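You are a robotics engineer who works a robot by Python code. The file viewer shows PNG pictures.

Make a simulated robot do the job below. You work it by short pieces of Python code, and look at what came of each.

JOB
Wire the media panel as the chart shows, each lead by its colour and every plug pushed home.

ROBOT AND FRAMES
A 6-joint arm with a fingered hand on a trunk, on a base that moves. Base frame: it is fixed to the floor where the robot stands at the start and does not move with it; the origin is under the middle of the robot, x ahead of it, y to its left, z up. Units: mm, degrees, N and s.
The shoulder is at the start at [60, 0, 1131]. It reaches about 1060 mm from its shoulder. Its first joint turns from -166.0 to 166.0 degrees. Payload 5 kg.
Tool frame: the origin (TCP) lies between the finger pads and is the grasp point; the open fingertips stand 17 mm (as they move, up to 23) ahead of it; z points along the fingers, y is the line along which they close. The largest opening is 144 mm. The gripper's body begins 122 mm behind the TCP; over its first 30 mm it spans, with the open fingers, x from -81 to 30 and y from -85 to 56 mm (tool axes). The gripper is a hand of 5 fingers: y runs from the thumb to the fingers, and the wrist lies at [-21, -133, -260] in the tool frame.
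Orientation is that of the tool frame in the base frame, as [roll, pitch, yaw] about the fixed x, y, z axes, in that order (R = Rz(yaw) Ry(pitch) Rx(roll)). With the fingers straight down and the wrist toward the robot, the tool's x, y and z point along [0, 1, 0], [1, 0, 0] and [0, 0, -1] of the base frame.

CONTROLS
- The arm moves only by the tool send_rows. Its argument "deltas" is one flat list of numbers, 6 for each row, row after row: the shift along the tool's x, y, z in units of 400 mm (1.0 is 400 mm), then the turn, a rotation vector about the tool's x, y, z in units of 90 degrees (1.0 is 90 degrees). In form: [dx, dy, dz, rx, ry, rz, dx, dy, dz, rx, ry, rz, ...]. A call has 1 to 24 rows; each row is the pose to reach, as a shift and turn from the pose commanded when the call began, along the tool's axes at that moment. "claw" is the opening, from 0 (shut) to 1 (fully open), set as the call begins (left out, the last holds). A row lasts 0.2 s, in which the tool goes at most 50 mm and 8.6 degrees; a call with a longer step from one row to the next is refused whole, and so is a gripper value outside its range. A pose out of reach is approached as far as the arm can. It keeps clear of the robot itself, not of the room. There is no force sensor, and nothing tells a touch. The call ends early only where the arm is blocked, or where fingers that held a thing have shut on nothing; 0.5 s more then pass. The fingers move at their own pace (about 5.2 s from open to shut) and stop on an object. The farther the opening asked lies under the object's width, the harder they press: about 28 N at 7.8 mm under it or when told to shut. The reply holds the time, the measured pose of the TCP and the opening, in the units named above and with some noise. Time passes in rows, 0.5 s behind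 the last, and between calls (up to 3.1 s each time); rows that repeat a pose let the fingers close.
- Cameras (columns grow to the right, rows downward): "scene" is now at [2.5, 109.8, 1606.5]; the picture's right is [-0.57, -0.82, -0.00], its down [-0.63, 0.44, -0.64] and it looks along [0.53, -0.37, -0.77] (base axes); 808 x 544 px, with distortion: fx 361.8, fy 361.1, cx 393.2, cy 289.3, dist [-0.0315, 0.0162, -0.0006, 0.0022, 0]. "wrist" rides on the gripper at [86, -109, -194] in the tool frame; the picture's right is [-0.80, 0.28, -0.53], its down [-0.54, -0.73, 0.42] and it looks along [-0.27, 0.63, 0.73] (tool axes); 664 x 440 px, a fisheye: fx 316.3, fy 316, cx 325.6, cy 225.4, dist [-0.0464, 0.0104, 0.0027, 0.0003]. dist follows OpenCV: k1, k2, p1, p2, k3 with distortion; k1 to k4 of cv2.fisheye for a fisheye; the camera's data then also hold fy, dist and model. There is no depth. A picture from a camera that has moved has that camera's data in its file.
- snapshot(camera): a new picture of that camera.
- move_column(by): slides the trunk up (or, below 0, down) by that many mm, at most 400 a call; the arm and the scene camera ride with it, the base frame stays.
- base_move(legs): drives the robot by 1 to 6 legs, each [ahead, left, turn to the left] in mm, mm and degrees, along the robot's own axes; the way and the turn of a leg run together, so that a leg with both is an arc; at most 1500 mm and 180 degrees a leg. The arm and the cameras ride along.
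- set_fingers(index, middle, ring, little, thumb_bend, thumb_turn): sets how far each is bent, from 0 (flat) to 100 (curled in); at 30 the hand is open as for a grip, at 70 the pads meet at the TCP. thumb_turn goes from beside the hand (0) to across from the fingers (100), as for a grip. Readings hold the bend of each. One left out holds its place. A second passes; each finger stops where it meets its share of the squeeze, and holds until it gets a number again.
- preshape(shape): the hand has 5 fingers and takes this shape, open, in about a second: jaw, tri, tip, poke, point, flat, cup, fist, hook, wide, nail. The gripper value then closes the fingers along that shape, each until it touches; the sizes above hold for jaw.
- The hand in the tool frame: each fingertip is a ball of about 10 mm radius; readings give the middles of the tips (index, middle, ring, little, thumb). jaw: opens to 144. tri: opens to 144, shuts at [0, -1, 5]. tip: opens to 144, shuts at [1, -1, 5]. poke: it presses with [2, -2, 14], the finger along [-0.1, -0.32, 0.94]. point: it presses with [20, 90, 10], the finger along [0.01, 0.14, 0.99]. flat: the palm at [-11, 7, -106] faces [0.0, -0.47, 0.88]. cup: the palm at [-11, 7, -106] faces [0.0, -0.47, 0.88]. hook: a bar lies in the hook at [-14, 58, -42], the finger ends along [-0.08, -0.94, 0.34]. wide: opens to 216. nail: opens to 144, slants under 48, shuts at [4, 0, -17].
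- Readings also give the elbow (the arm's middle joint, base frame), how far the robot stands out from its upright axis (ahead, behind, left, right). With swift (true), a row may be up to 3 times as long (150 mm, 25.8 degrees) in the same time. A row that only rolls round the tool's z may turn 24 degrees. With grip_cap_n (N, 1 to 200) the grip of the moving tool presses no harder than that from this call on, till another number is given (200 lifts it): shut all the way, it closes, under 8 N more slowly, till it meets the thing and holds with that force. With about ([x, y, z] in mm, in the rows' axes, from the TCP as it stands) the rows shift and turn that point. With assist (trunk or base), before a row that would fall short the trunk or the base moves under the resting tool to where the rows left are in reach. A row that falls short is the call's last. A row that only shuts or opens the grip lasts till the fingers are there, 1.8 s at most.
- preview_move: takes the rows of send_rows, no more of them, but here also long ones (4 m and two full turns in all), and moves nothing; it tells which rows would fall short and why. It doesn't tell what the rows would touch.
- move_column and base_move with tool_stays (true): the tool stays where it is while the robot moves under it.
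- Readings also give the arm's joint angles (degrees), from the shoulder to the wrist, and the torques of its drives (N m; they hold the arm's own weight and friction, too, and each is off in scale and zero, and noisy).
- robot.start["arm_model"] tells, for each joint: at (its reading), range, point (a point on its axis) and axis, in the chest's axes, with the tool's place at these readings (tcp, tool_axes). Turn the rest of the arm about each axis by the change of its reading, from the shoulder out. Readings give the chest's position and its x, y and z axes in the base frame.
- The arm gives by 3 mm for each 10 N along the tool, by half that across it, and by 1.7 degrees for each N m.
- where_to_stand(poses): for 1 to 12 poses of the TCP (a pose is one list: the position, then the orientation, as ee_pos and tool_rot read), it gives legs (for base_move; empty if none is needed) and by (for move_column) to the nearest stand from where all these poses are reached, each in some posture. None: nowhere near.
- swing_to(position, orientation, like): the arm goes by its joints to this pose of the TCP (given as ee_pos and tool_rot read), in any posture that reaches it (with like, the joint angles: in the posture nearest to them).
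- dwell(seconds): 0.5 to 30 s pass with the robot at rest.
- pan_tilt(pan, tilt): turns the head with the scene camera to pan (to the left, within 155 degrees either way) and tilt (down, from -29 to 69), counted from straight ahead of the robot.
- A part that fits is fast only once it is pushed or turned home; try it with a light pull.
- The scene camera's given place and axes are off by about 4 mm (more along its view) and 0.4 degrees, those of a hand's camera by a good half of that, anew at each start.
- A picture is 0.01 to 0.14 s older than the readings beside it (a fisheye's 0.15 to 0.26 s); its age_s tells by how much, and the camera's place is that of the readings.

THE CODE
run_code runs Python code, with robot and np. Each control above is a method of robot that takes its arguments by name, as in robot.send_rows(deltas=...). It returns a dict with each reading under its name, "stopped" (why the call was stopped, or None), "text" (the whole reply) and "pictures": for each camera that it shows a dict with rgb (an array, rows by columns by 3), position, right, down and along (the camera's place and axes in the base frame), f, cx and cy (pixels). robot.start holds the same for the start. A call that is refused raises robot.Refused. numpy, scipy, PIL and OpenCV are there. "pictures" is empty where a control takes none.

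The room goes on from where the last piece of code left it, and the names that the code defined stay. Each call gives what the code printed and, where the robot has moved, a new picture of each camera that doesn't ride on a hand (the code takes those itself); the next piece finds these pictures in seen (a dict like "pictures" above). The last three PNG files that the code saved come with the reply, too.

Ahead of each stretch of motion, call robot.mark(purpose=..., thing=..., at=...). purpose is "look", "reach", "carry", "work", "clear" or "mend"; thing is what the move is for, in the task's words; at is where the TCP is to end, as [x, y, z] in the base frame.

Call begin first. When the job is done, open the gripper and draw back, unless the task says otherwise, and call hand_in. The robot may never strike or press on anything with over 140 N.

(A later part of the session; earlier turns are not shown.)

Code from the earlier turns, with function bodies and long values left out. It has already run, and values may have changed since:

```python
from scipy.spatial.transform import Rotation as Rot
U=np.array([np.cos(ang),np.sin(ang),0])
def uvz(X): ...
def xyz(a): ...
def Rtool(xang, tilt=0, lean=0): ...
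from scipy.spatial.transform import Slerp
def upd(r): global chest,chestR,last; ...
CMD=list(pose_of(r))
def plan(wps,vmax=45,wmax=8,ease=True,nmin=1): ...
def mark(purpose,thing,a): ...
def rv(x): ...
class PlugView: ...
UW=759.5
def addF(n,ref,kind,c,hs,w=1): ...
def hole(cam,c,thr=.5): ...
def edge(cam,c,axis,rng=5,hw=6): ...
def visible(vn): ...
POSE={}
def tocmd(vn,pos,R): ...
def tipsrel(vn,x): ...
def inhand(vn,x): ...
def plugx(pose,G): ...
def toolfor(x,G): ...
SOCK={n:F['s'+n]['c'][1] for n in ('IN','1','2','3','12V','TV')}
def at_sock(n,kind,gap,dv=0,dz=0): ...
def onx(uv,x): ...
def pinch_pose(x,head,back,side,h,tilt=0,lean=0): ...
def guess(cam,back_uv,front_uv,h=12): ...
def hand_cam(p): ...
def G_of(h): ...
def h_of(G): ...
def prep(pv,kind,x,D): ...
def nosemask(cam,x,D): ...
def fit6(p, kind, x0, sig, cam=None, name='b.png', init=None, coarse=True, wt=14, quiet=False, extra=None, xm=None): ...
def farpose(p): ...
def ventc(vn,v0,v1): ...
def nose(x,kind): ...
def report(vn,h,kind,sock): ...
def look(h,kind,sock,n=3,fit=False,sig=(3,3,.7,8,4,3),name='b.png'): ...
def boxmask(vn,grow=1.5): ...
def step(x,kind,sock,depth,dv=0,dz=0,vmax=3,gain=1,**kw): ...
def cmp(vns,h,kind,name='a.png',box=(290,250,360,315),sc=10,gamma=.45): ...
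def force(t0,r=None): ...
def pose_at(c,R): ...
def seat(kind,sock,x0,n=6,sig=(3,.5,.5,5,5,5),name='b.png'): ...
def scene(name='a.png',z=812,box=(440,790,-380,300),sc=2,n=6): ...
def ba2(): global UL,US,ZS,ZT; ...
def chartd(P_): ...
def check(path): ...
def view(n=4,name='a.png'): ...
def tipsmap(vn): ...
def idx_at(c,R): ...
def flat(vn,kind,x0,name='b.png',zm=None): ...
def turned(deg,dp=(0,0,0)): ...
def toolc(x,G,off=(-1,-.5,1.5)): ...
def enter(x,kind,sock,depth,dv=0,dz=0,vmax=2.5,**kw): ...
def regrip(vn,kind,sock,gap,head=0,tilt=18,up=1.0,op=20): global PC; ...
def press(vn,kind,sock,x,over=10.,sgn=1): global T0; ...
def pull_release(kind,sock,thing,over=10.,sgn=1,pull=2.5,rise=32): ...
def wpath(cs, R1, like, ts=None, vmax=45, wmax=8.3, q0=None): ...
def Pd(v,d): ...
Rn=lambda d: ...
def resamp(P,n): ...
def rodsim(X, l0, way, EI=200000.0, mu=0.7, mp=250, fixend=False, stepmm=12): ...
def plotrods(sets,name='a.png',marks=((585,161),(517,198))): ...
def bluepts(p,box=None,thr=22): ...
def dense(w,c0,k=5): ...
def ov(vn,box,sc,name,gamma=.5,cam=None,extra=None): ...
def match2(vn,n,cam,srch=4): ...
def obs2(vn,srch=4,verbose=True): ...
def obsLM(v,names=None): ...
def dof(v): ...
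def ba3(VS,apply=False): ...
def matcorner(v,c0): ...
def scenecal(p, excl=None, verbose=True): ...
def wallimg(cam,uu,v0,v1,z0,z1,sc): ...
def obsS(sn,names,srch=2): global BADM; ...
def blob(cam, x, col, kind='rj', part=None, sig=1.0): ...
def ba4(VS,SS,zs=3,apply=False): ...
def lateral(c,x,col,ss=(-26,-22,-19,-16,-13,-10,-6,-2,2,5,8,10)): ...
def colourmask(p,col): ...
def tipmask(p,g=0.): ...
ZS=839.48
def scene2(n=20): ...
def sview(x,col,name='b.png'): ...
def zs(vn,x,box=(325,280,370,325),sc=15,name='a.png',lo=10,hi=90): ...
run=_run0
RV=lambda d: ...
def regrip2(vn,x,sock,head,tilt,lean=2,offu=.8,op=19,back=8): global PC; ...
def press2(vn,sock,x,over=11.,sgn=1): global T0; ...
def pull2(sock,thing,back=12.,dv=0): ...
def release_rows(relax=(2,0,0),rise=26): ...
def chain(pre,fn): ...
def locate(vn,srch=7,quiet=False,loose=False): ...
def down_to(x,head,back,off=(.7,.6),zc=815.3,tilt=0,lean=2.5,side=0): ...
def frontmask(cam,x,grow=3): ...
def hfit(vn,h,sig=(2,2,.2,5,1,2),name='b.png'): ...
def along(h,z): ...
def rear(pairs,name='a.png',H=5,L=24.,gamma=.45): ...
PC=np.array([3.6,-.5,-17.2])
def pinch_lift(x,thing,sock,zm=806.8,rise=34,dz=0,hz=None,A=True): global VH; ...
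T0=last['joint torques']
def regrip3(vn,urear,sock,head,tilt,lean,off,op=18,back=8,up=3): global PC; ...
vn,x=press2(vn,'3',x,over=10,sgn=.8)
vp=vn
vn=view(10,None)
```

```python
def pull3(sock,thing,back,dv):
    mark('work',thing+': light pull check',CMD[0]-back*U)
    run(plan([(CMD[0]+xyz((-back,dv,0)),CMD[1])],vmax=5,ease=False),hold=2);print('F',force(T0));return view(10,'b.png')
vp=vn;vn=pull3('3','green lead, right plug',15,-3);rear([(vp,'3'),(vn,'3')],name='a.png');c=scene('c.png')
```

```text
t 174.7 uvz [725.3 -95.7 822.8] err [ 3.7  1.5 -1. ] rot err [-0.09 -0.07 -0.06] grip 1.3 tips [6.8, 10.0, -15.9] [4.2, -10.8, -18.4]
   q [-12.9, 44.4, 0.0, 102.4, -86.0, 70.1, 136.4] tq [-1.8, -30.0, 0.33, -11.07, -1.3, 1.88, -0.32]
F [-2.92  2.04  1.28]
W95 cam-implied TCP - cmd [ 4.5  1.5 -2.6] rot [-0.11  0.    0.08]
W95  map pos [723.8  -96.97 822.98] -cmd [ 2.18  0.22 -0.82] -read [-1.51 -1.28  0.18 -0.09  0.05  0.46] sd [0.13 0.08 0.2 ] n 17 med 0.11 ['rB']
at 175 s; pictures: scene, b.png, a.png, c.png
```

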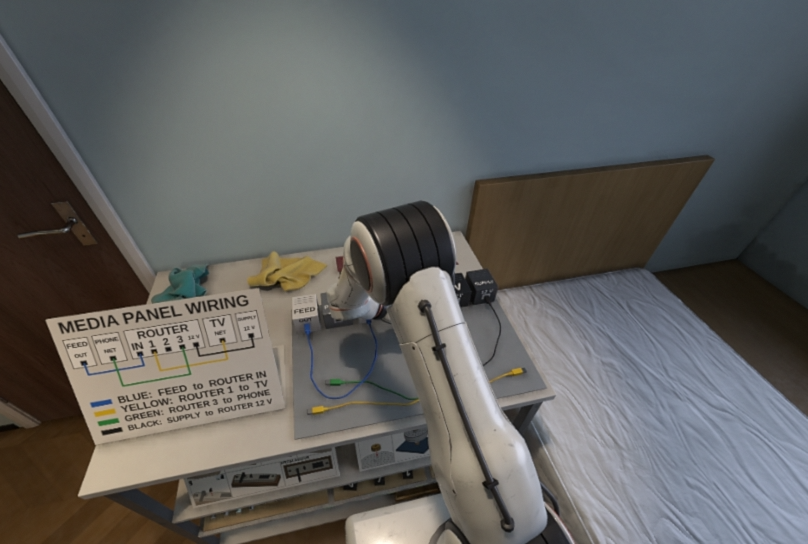

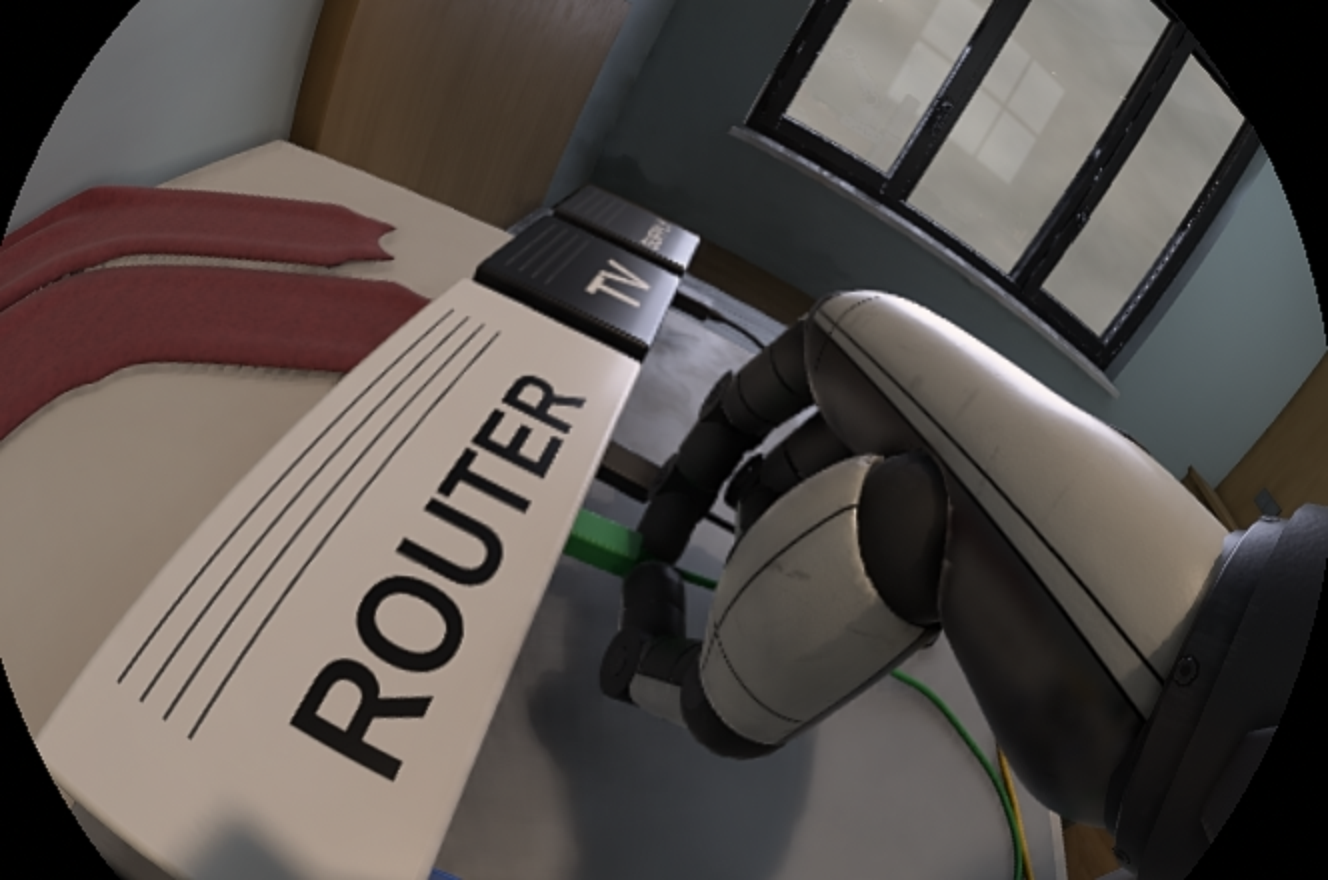

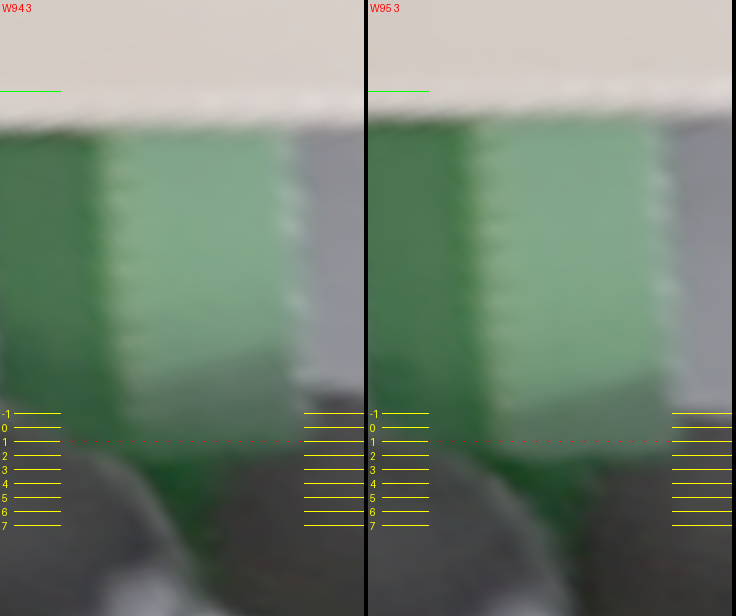

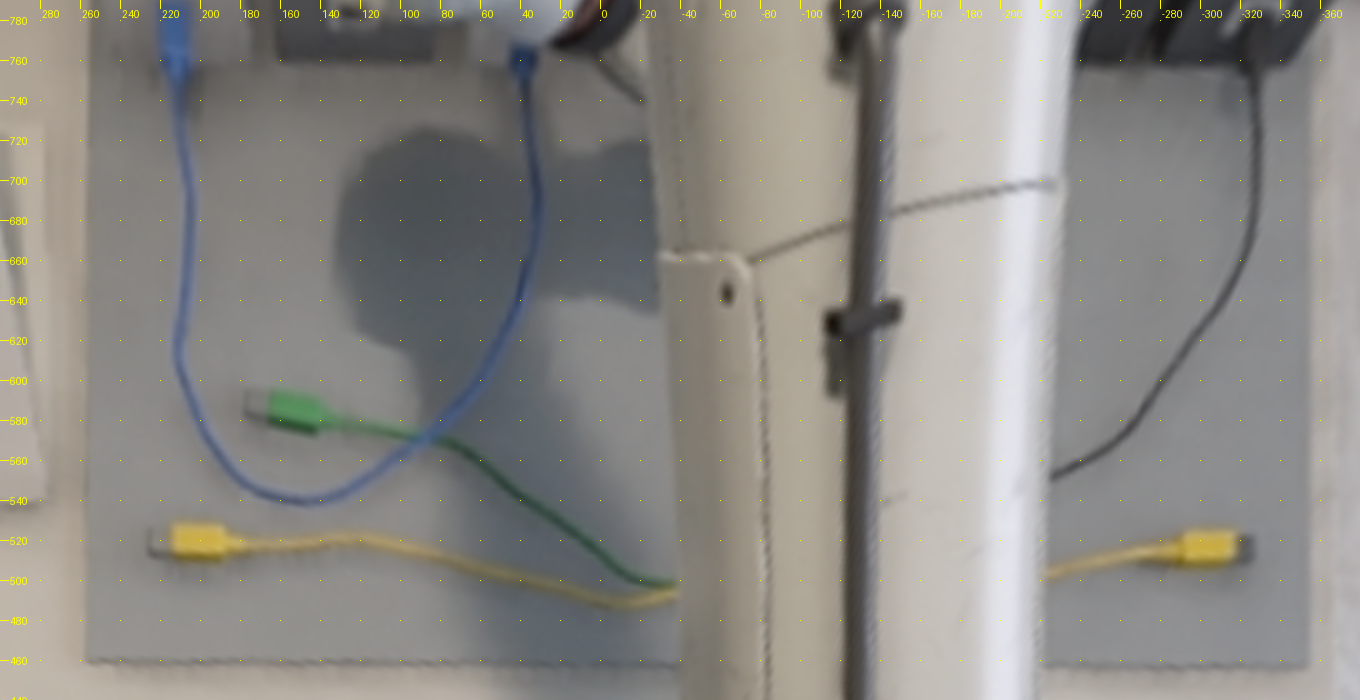

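```python
PC=np.array([3.6,-.5,-17.2]);HIDDEN={'s12V','sFEED','sIN','s3'}
pre=release_rows((2,0,.5))
path,QQ=chain(pre,lambda:wpath([(695,-70,893),(660,10,905),(600,125,885),(582,146,843)],Rtool(256.5,-8,2.5),[-10,51,0,86,-125,-96,30],ts=[.13,.45,.84,1]))
path=pre+path;e=check(path)
for (p_,R_),q in list(zip(path[5:],QQ))[::4]: print(uvz(p_+R_@PC).round(0),uvz(R_[:,2]).round(2),q.round(0))
if e<1:
    mark('clear','green lead, right plug',path[7][0]);r=run(path[:8],claw=23/144)
    mark('reach','green lead, left plug',path[-1][0]-[0,0,27])
    if not r['stopped']: r=run(path[8:26])
    if not r['stopped'] and abs(np.array(last['joint angles'])-QQ[20]).max()<15:
        run(path[26:],hold=2)
        vn=view(8,'a.png');x=flat(vn,'rj',[584,153,812,77,0,0],zm=806.7);c=scene('c.png')
```

```text
rows 38 end q [ -12.   47.    0.   89. -128.  -96.   41.] err 0.0 max dq 6.0 min |q6| 1 chart clearance arm/cam/hand [104. 142.  50.]
[713. -90. 870.] [ 0.2  -0.22 -0.95] [-13.  38.   0. 107. -86.  68. 133.]
[693. -67. 894.] [ 0.11 -0.1  -0.99] [-10.  25.   0. 121. -91.  46. 121.]
[677. -33. 902.] [ 0.02 -0.06 -1.  ] [ -5.  18.   0. 128. -98.  22. 107.]
[662.   5. 905.] [-0.01 -0.09 -1.  ] [  -1.   15.    0.  128. -104.   -1.   94.]
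[643.  45. 903.] [ 0.02 -0.13 -0.99] [   1.   17.    0.  125. -110.  -23.   82.]
[623.  85. 897.] [ 0.09 -0.11 -0.99] [  -0.   22.    0.  119. -115.  -43.   71.]
[605. 117. 889.] [ 0.14 -0.03 -0.99] [  -3.   28.    0.  110. -120.  -63.   60.]
[591. 136. 871.] [ 0.1   0.08 -0.99] [  -8.   37.    0.   99. -125.  -81.   49.]
[582. 146. 843.] [-0.01  0.15 -0.99] [ -12.   47.    0.   89. -128.  -96.   41.]
t 176.8 uvz [704.8 -84.4 865.4] err [ 2.1  0.2 -2.5] rot err [-0.37  0.03  0.03] grip 23.1 tips [4.2, 21.8, -15.7] [3.5, -22.8, -16.9]
   q [-11.9, 32.0, 0.0, 114.3, -88.9, 58.8, 127.7] tq [-1.79, -26.93, -0.05, -13.03, -1.56, 1.61, -0.05]
t 181.0 uvz [630.6  82.9 881.5] err [2.1 0.1 0.8] rot err [-0.01 -0.12  0.02] grip 23.1 tips [4.2, 21.8, -15.7] [3.5, -22.8, -16.9]
   q [-0.4, 22.3, 0.0, 118.0, -115.1, -43.4, 70.9] tq [-1.09, -24.66, 0.31, -14.26, 1.15, -0.19, -0.05]
t 183.9 uvz [583.2 154.9 825.7] err [ 1.   2.8 -0.8] rot err [-0.12  0.31 -0.11] grip 23.1 tips [4.2, 21.8, -15.7] [3.5, -22.8, -16.9]
   q [-12.4, 47.3, 0.0, 87.5, -128.2, -96.5, 41.9] tq [-1.44, -32.19, -0.06, -11.84, 0.76, -1.13, 0.01]
W96 cam-implied TCP - cmd [ 1.1  0.9 -1.5] rot [-0.1   0.17  0.07]
W96 no map features
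fit [584.49 155.1  811.7   75.8    0.     0.  ] sd [0.31 0.28 1.37] rms 1.61
tips in plug frame [[-7.9, 21.4, 30.0], [-6.8, -23.2, 29.1]]
at 184 s; pictures: scene, a.png, b.png, c.png
```

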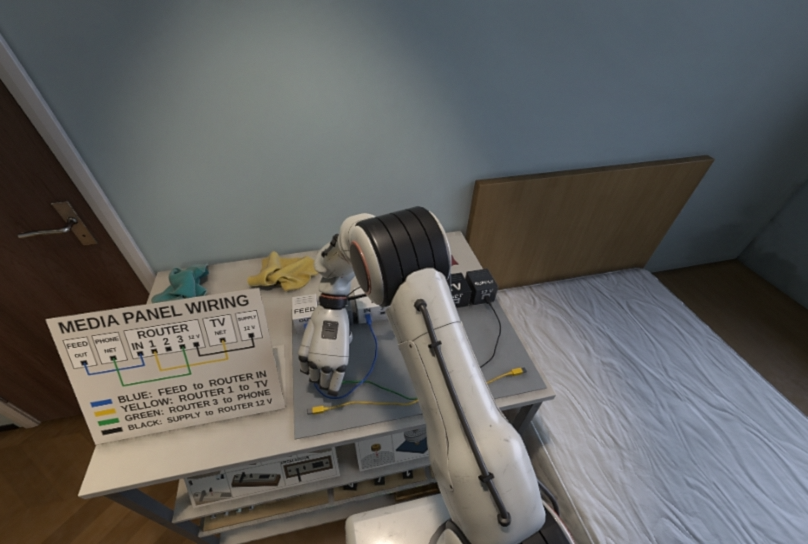

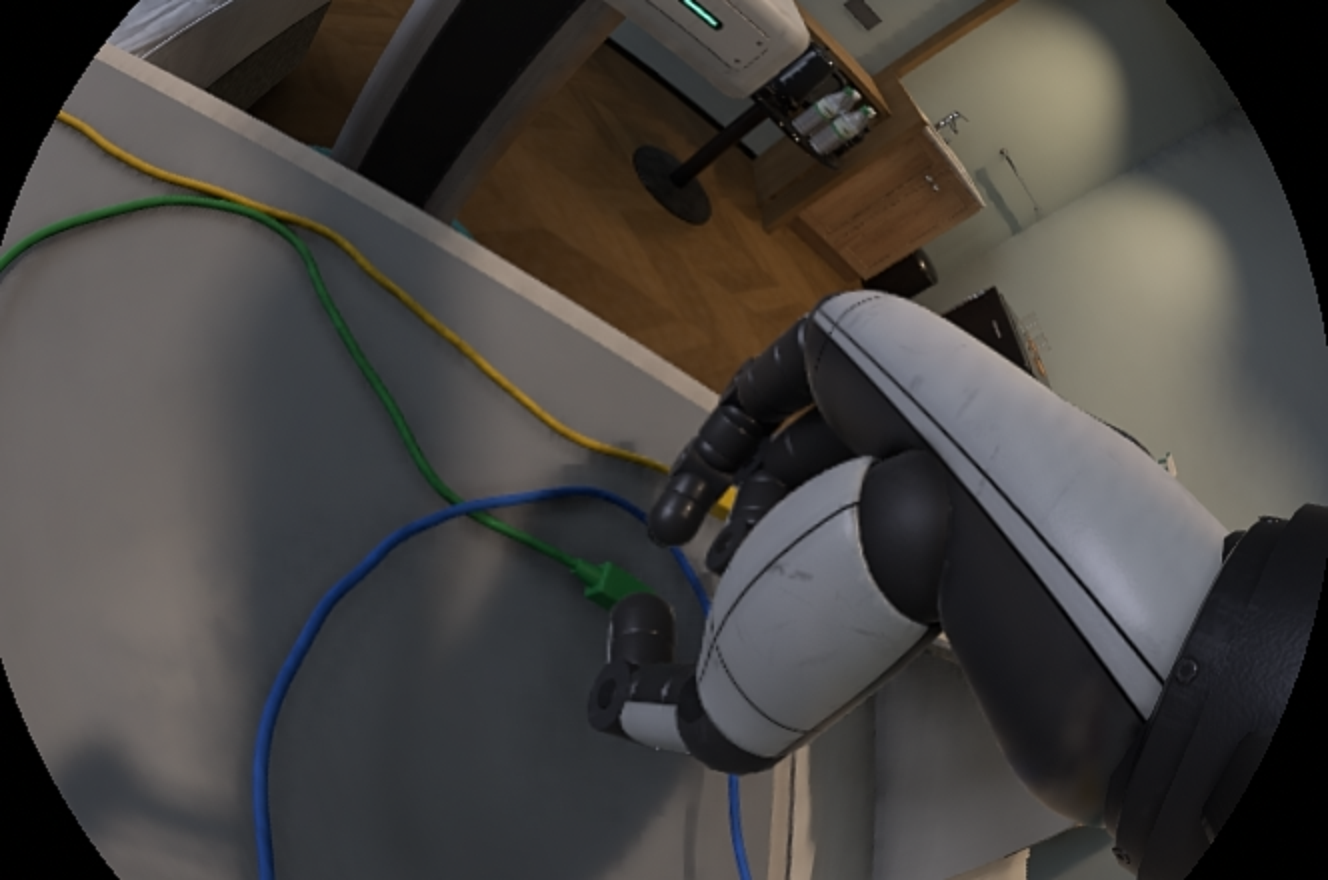

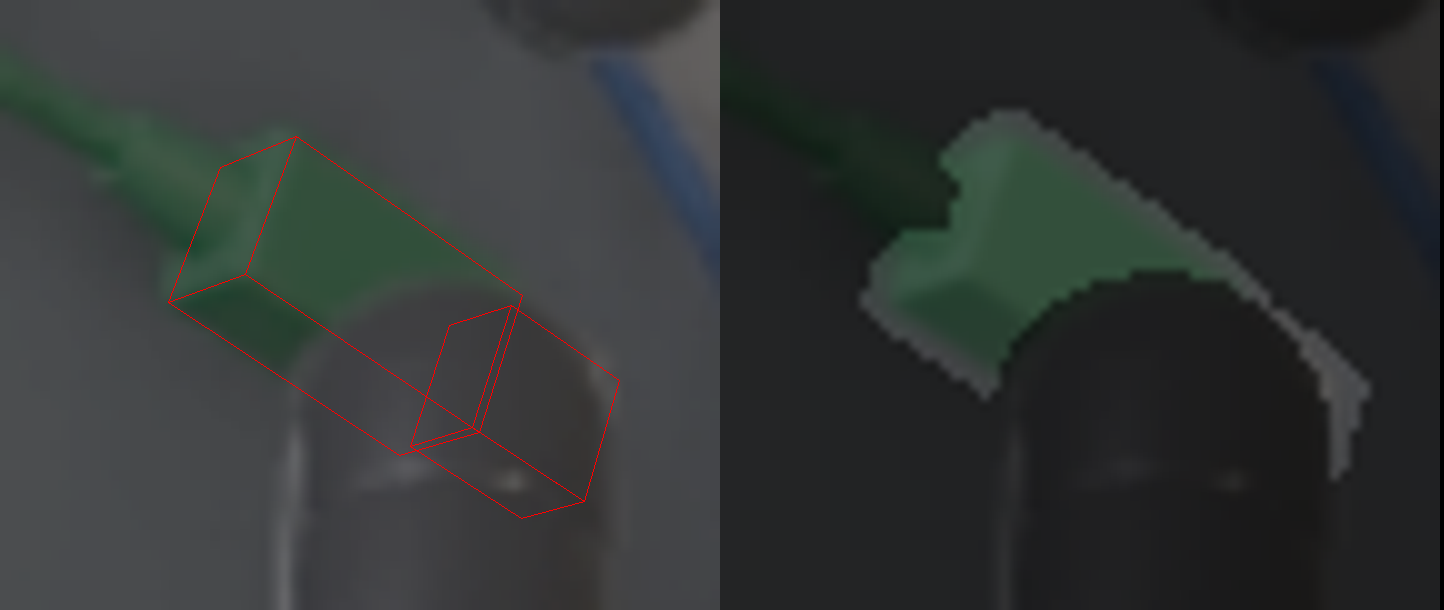

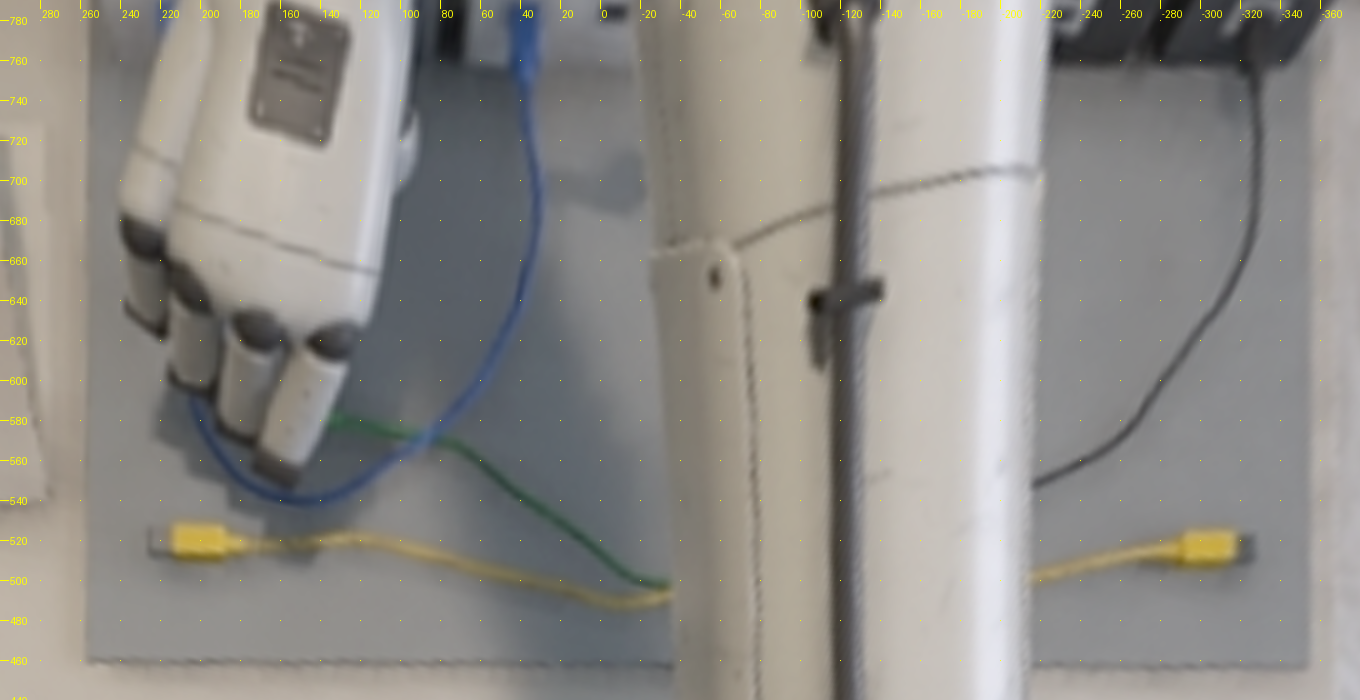

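```python
T0=last['joint torques'];x[3]=76.5
run(down_to(x,x[3]+179,6.5,off=(1.7,1.2),zc=814.6,tilt=-8),hold=1);print('F',force(T0))
vn=view(6,'a.png');x=flat(vn,'rj',x,zm=806.7)
```

```text
t 184.9 uvz [585.3 154.  801.1] err [3.7 0.3 3. ] rot err [-0.53 -0.09  0.22] grip 25.2 tips [4.2, 21.8, -15.7] [2.7, -21.9, -18.0]
   q [-12.4, 49.9, 0.0, 86.9, -129.1, -93.3, 40.5] tq [-1.19, -26.27, 0.12, -10.48, 0.13, -0.13, -0.2]
F [  1.11  -0.04 -11.83]
W97 cam-implied TCP - cmd [3.7 0.1 0.9] rot [-0.43 -0.18  0.24]
W97 no map features
fit [585.44 154.54 811.7   71.1    0.     0.  ] sd [0.18 0.23 0.89] rms 1.58
tips in plug frame [[-9.3, 19.7, 5.3], [-4.5, -23.8, 6.0]]
at 185 s; pictures: scene, a.png, b.png
```

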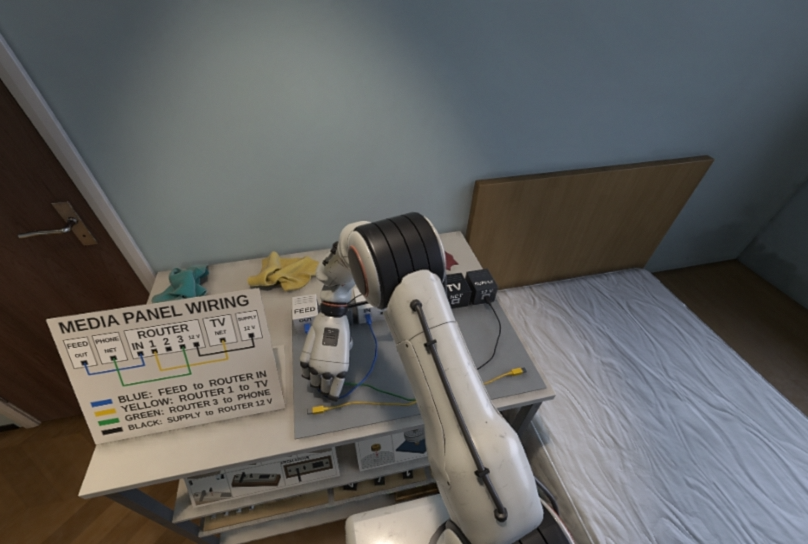

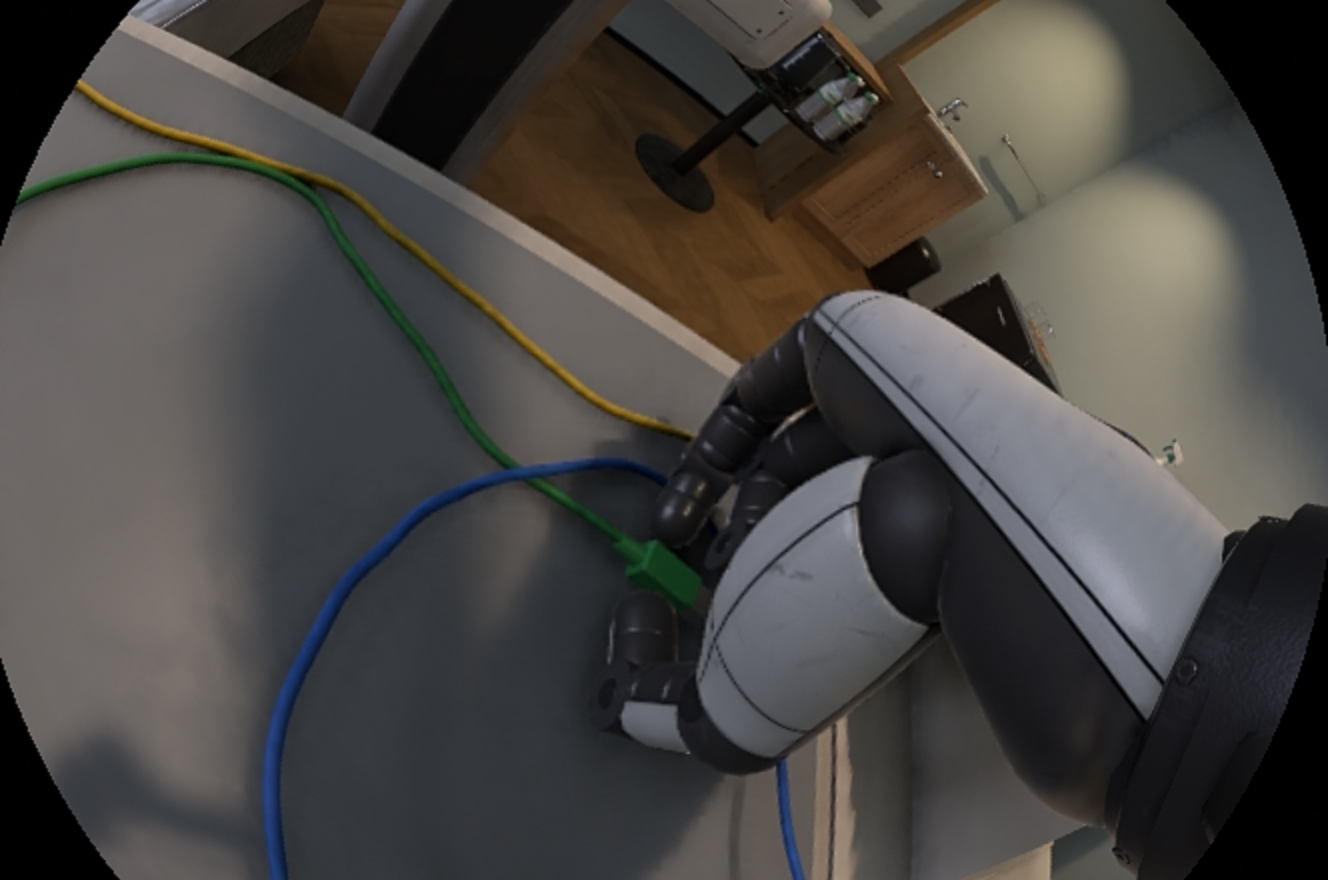

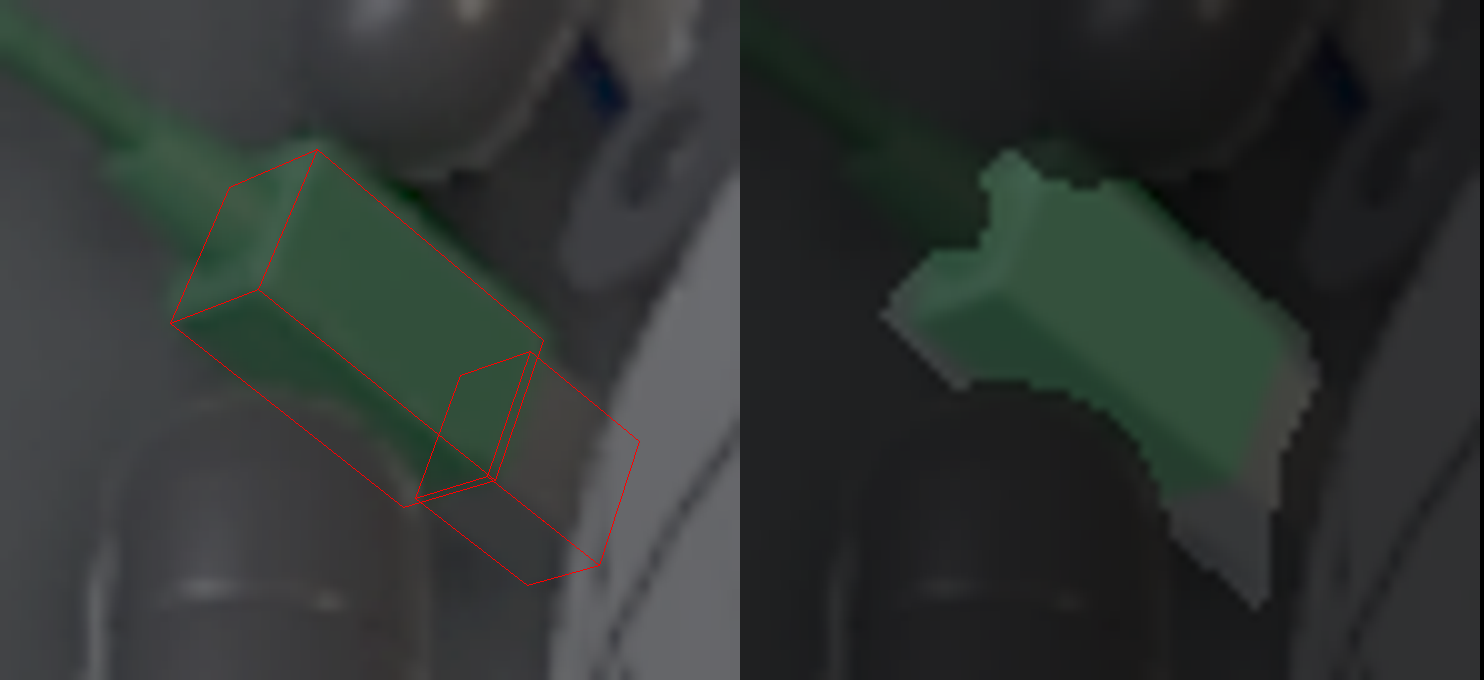

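```python
c0=uvz(CMD[0]+CMD[1]@PC);p1=pose_at(c0+[-.8,.3,1.0],rv(np.array([0,0,-3.]))@CMD[1])
run([p1],claw=0,grip_cap_n=5,hold=3);print('F',force(T0))
vn=view(8,'a.png');x=flat(vn,'rj',x,zm=806.7);h0=h_of(inhand(vn,x));print(h0);cmp(['W59',vn],h0,'rj',name='c.png')
```

```text
t 186.2 uvz [584.6 153.7 799.6] err [ 3.5 -0.2  0.5] rot err [-0.03 -0.12  0.13] grip 13.3 tips [3.6, 15.4, -16.6] [2.4, -17.7, -18.6]
   q [-11.8, 49.2, 0.0, 88.4, -128.2, -91.5, 40.6] tq [-0.45, -28.81, 0.06, -10.58, 0.46, -0.67, -0.14]
F [ 0.47 -0.68 -6.56]
W98 cam-implied TCP - cmd [ 3.   0.9 -0.1] rot [ 0.02 -0.25  0.24]
W98 no map features
fit [586.95 153.62 811.7   69.73   0.     0.  ] sd [0.2  0.29 1.22] rms 1.81
tips in plug frame [[-8.2, 15.8, 4.5], [-5.5, -17.2, 5.2]]
[ -3.12   1.02  11.83 176.97  -7.87  -2.8 ]
at 186 s; pictures: scene, a.png, b.png, c.png
```

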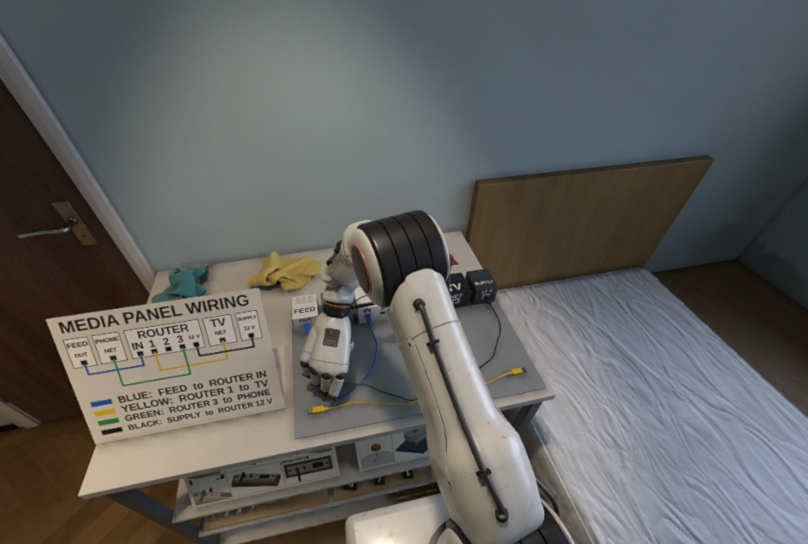

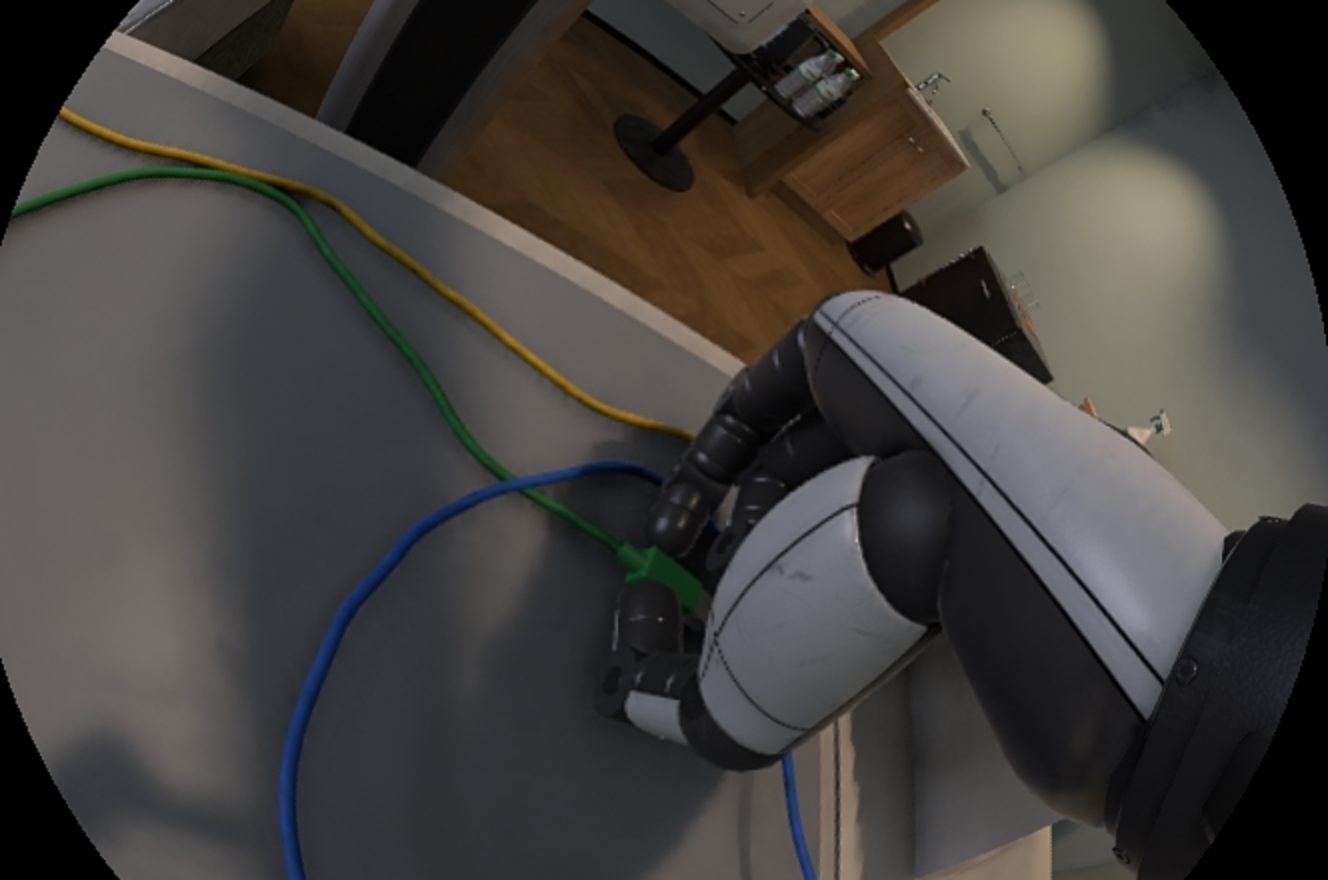

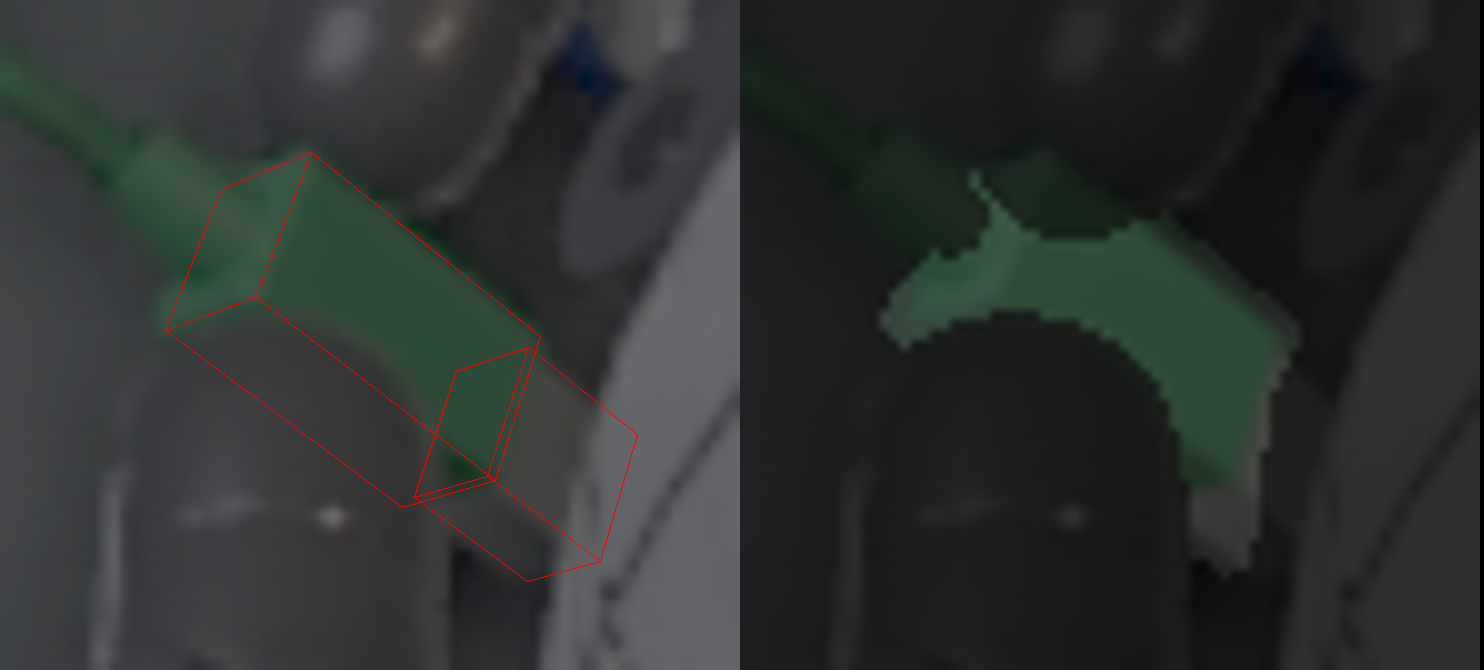

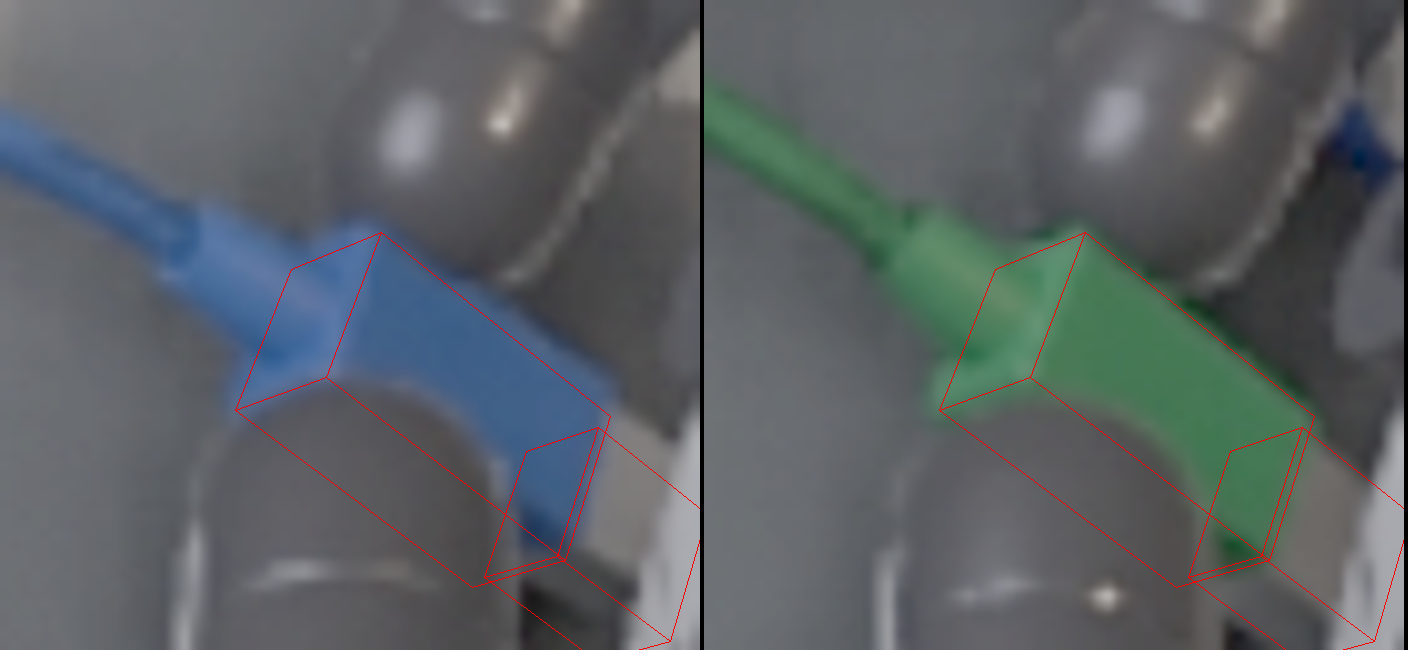

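```python
import inspect
print(uvz(CMD[0]),h0)
```

```text
[581.1  153.93 799.11] [ -3.12   1.02  11.83 176.97  -7.87  -2.8 ]
at 186 s; pictures: none, as the robot has not moved
```

```python
h0=along(h0,12.05)
mark('carry','green lead, left plug, to the PHONE socket',toolc(at_sock('PHONE','rj',0),G_of(h0))[0])
run([(CMD[0]+[0,0,z],CMD[1]) for z in(6,14,22,30,34)])
v0='W98';vn=view(8,'a.png');h=hfit(vn,h0,(2,2,.02,5,1,2));print(h);cmp([v0,vn],h,'rj',name='c.png',box=(290,250,365,315),sc=9);VH=vn
```

```text
t 187.7 uvz [583.9 155.8 832.9] err [ 2.8  1.9 -0.2] rot err [-0.03 -0.12  0.13] grip 9.9 tips [5.3, 14.4, -16.3] [3.1, -16.8, -18.0]
   q [-11.8, 45.5, 0.0, 89.3, -126.9, -94.8, 43.1] tq [-1.62, -31.15, 0.2, -11.81, 0.95, -1.11, -0.06]
W99 cam-implied TCP - cmd [ 1.6  0.4 -0.6] rot [ 0.09 -0.23  0.25]
W99 no map features
fit [ -2.13   2.32  12.05 178.39  -7.77  -3.81] sd [0.22 0.2  0.02 1.2  0.84 1.66] rms 1.77
[ -2.13   2.32  12.05 178.39  -7.77  -3.81]
at 188 s; pictures: scene, a.png, b.png, c.png
```

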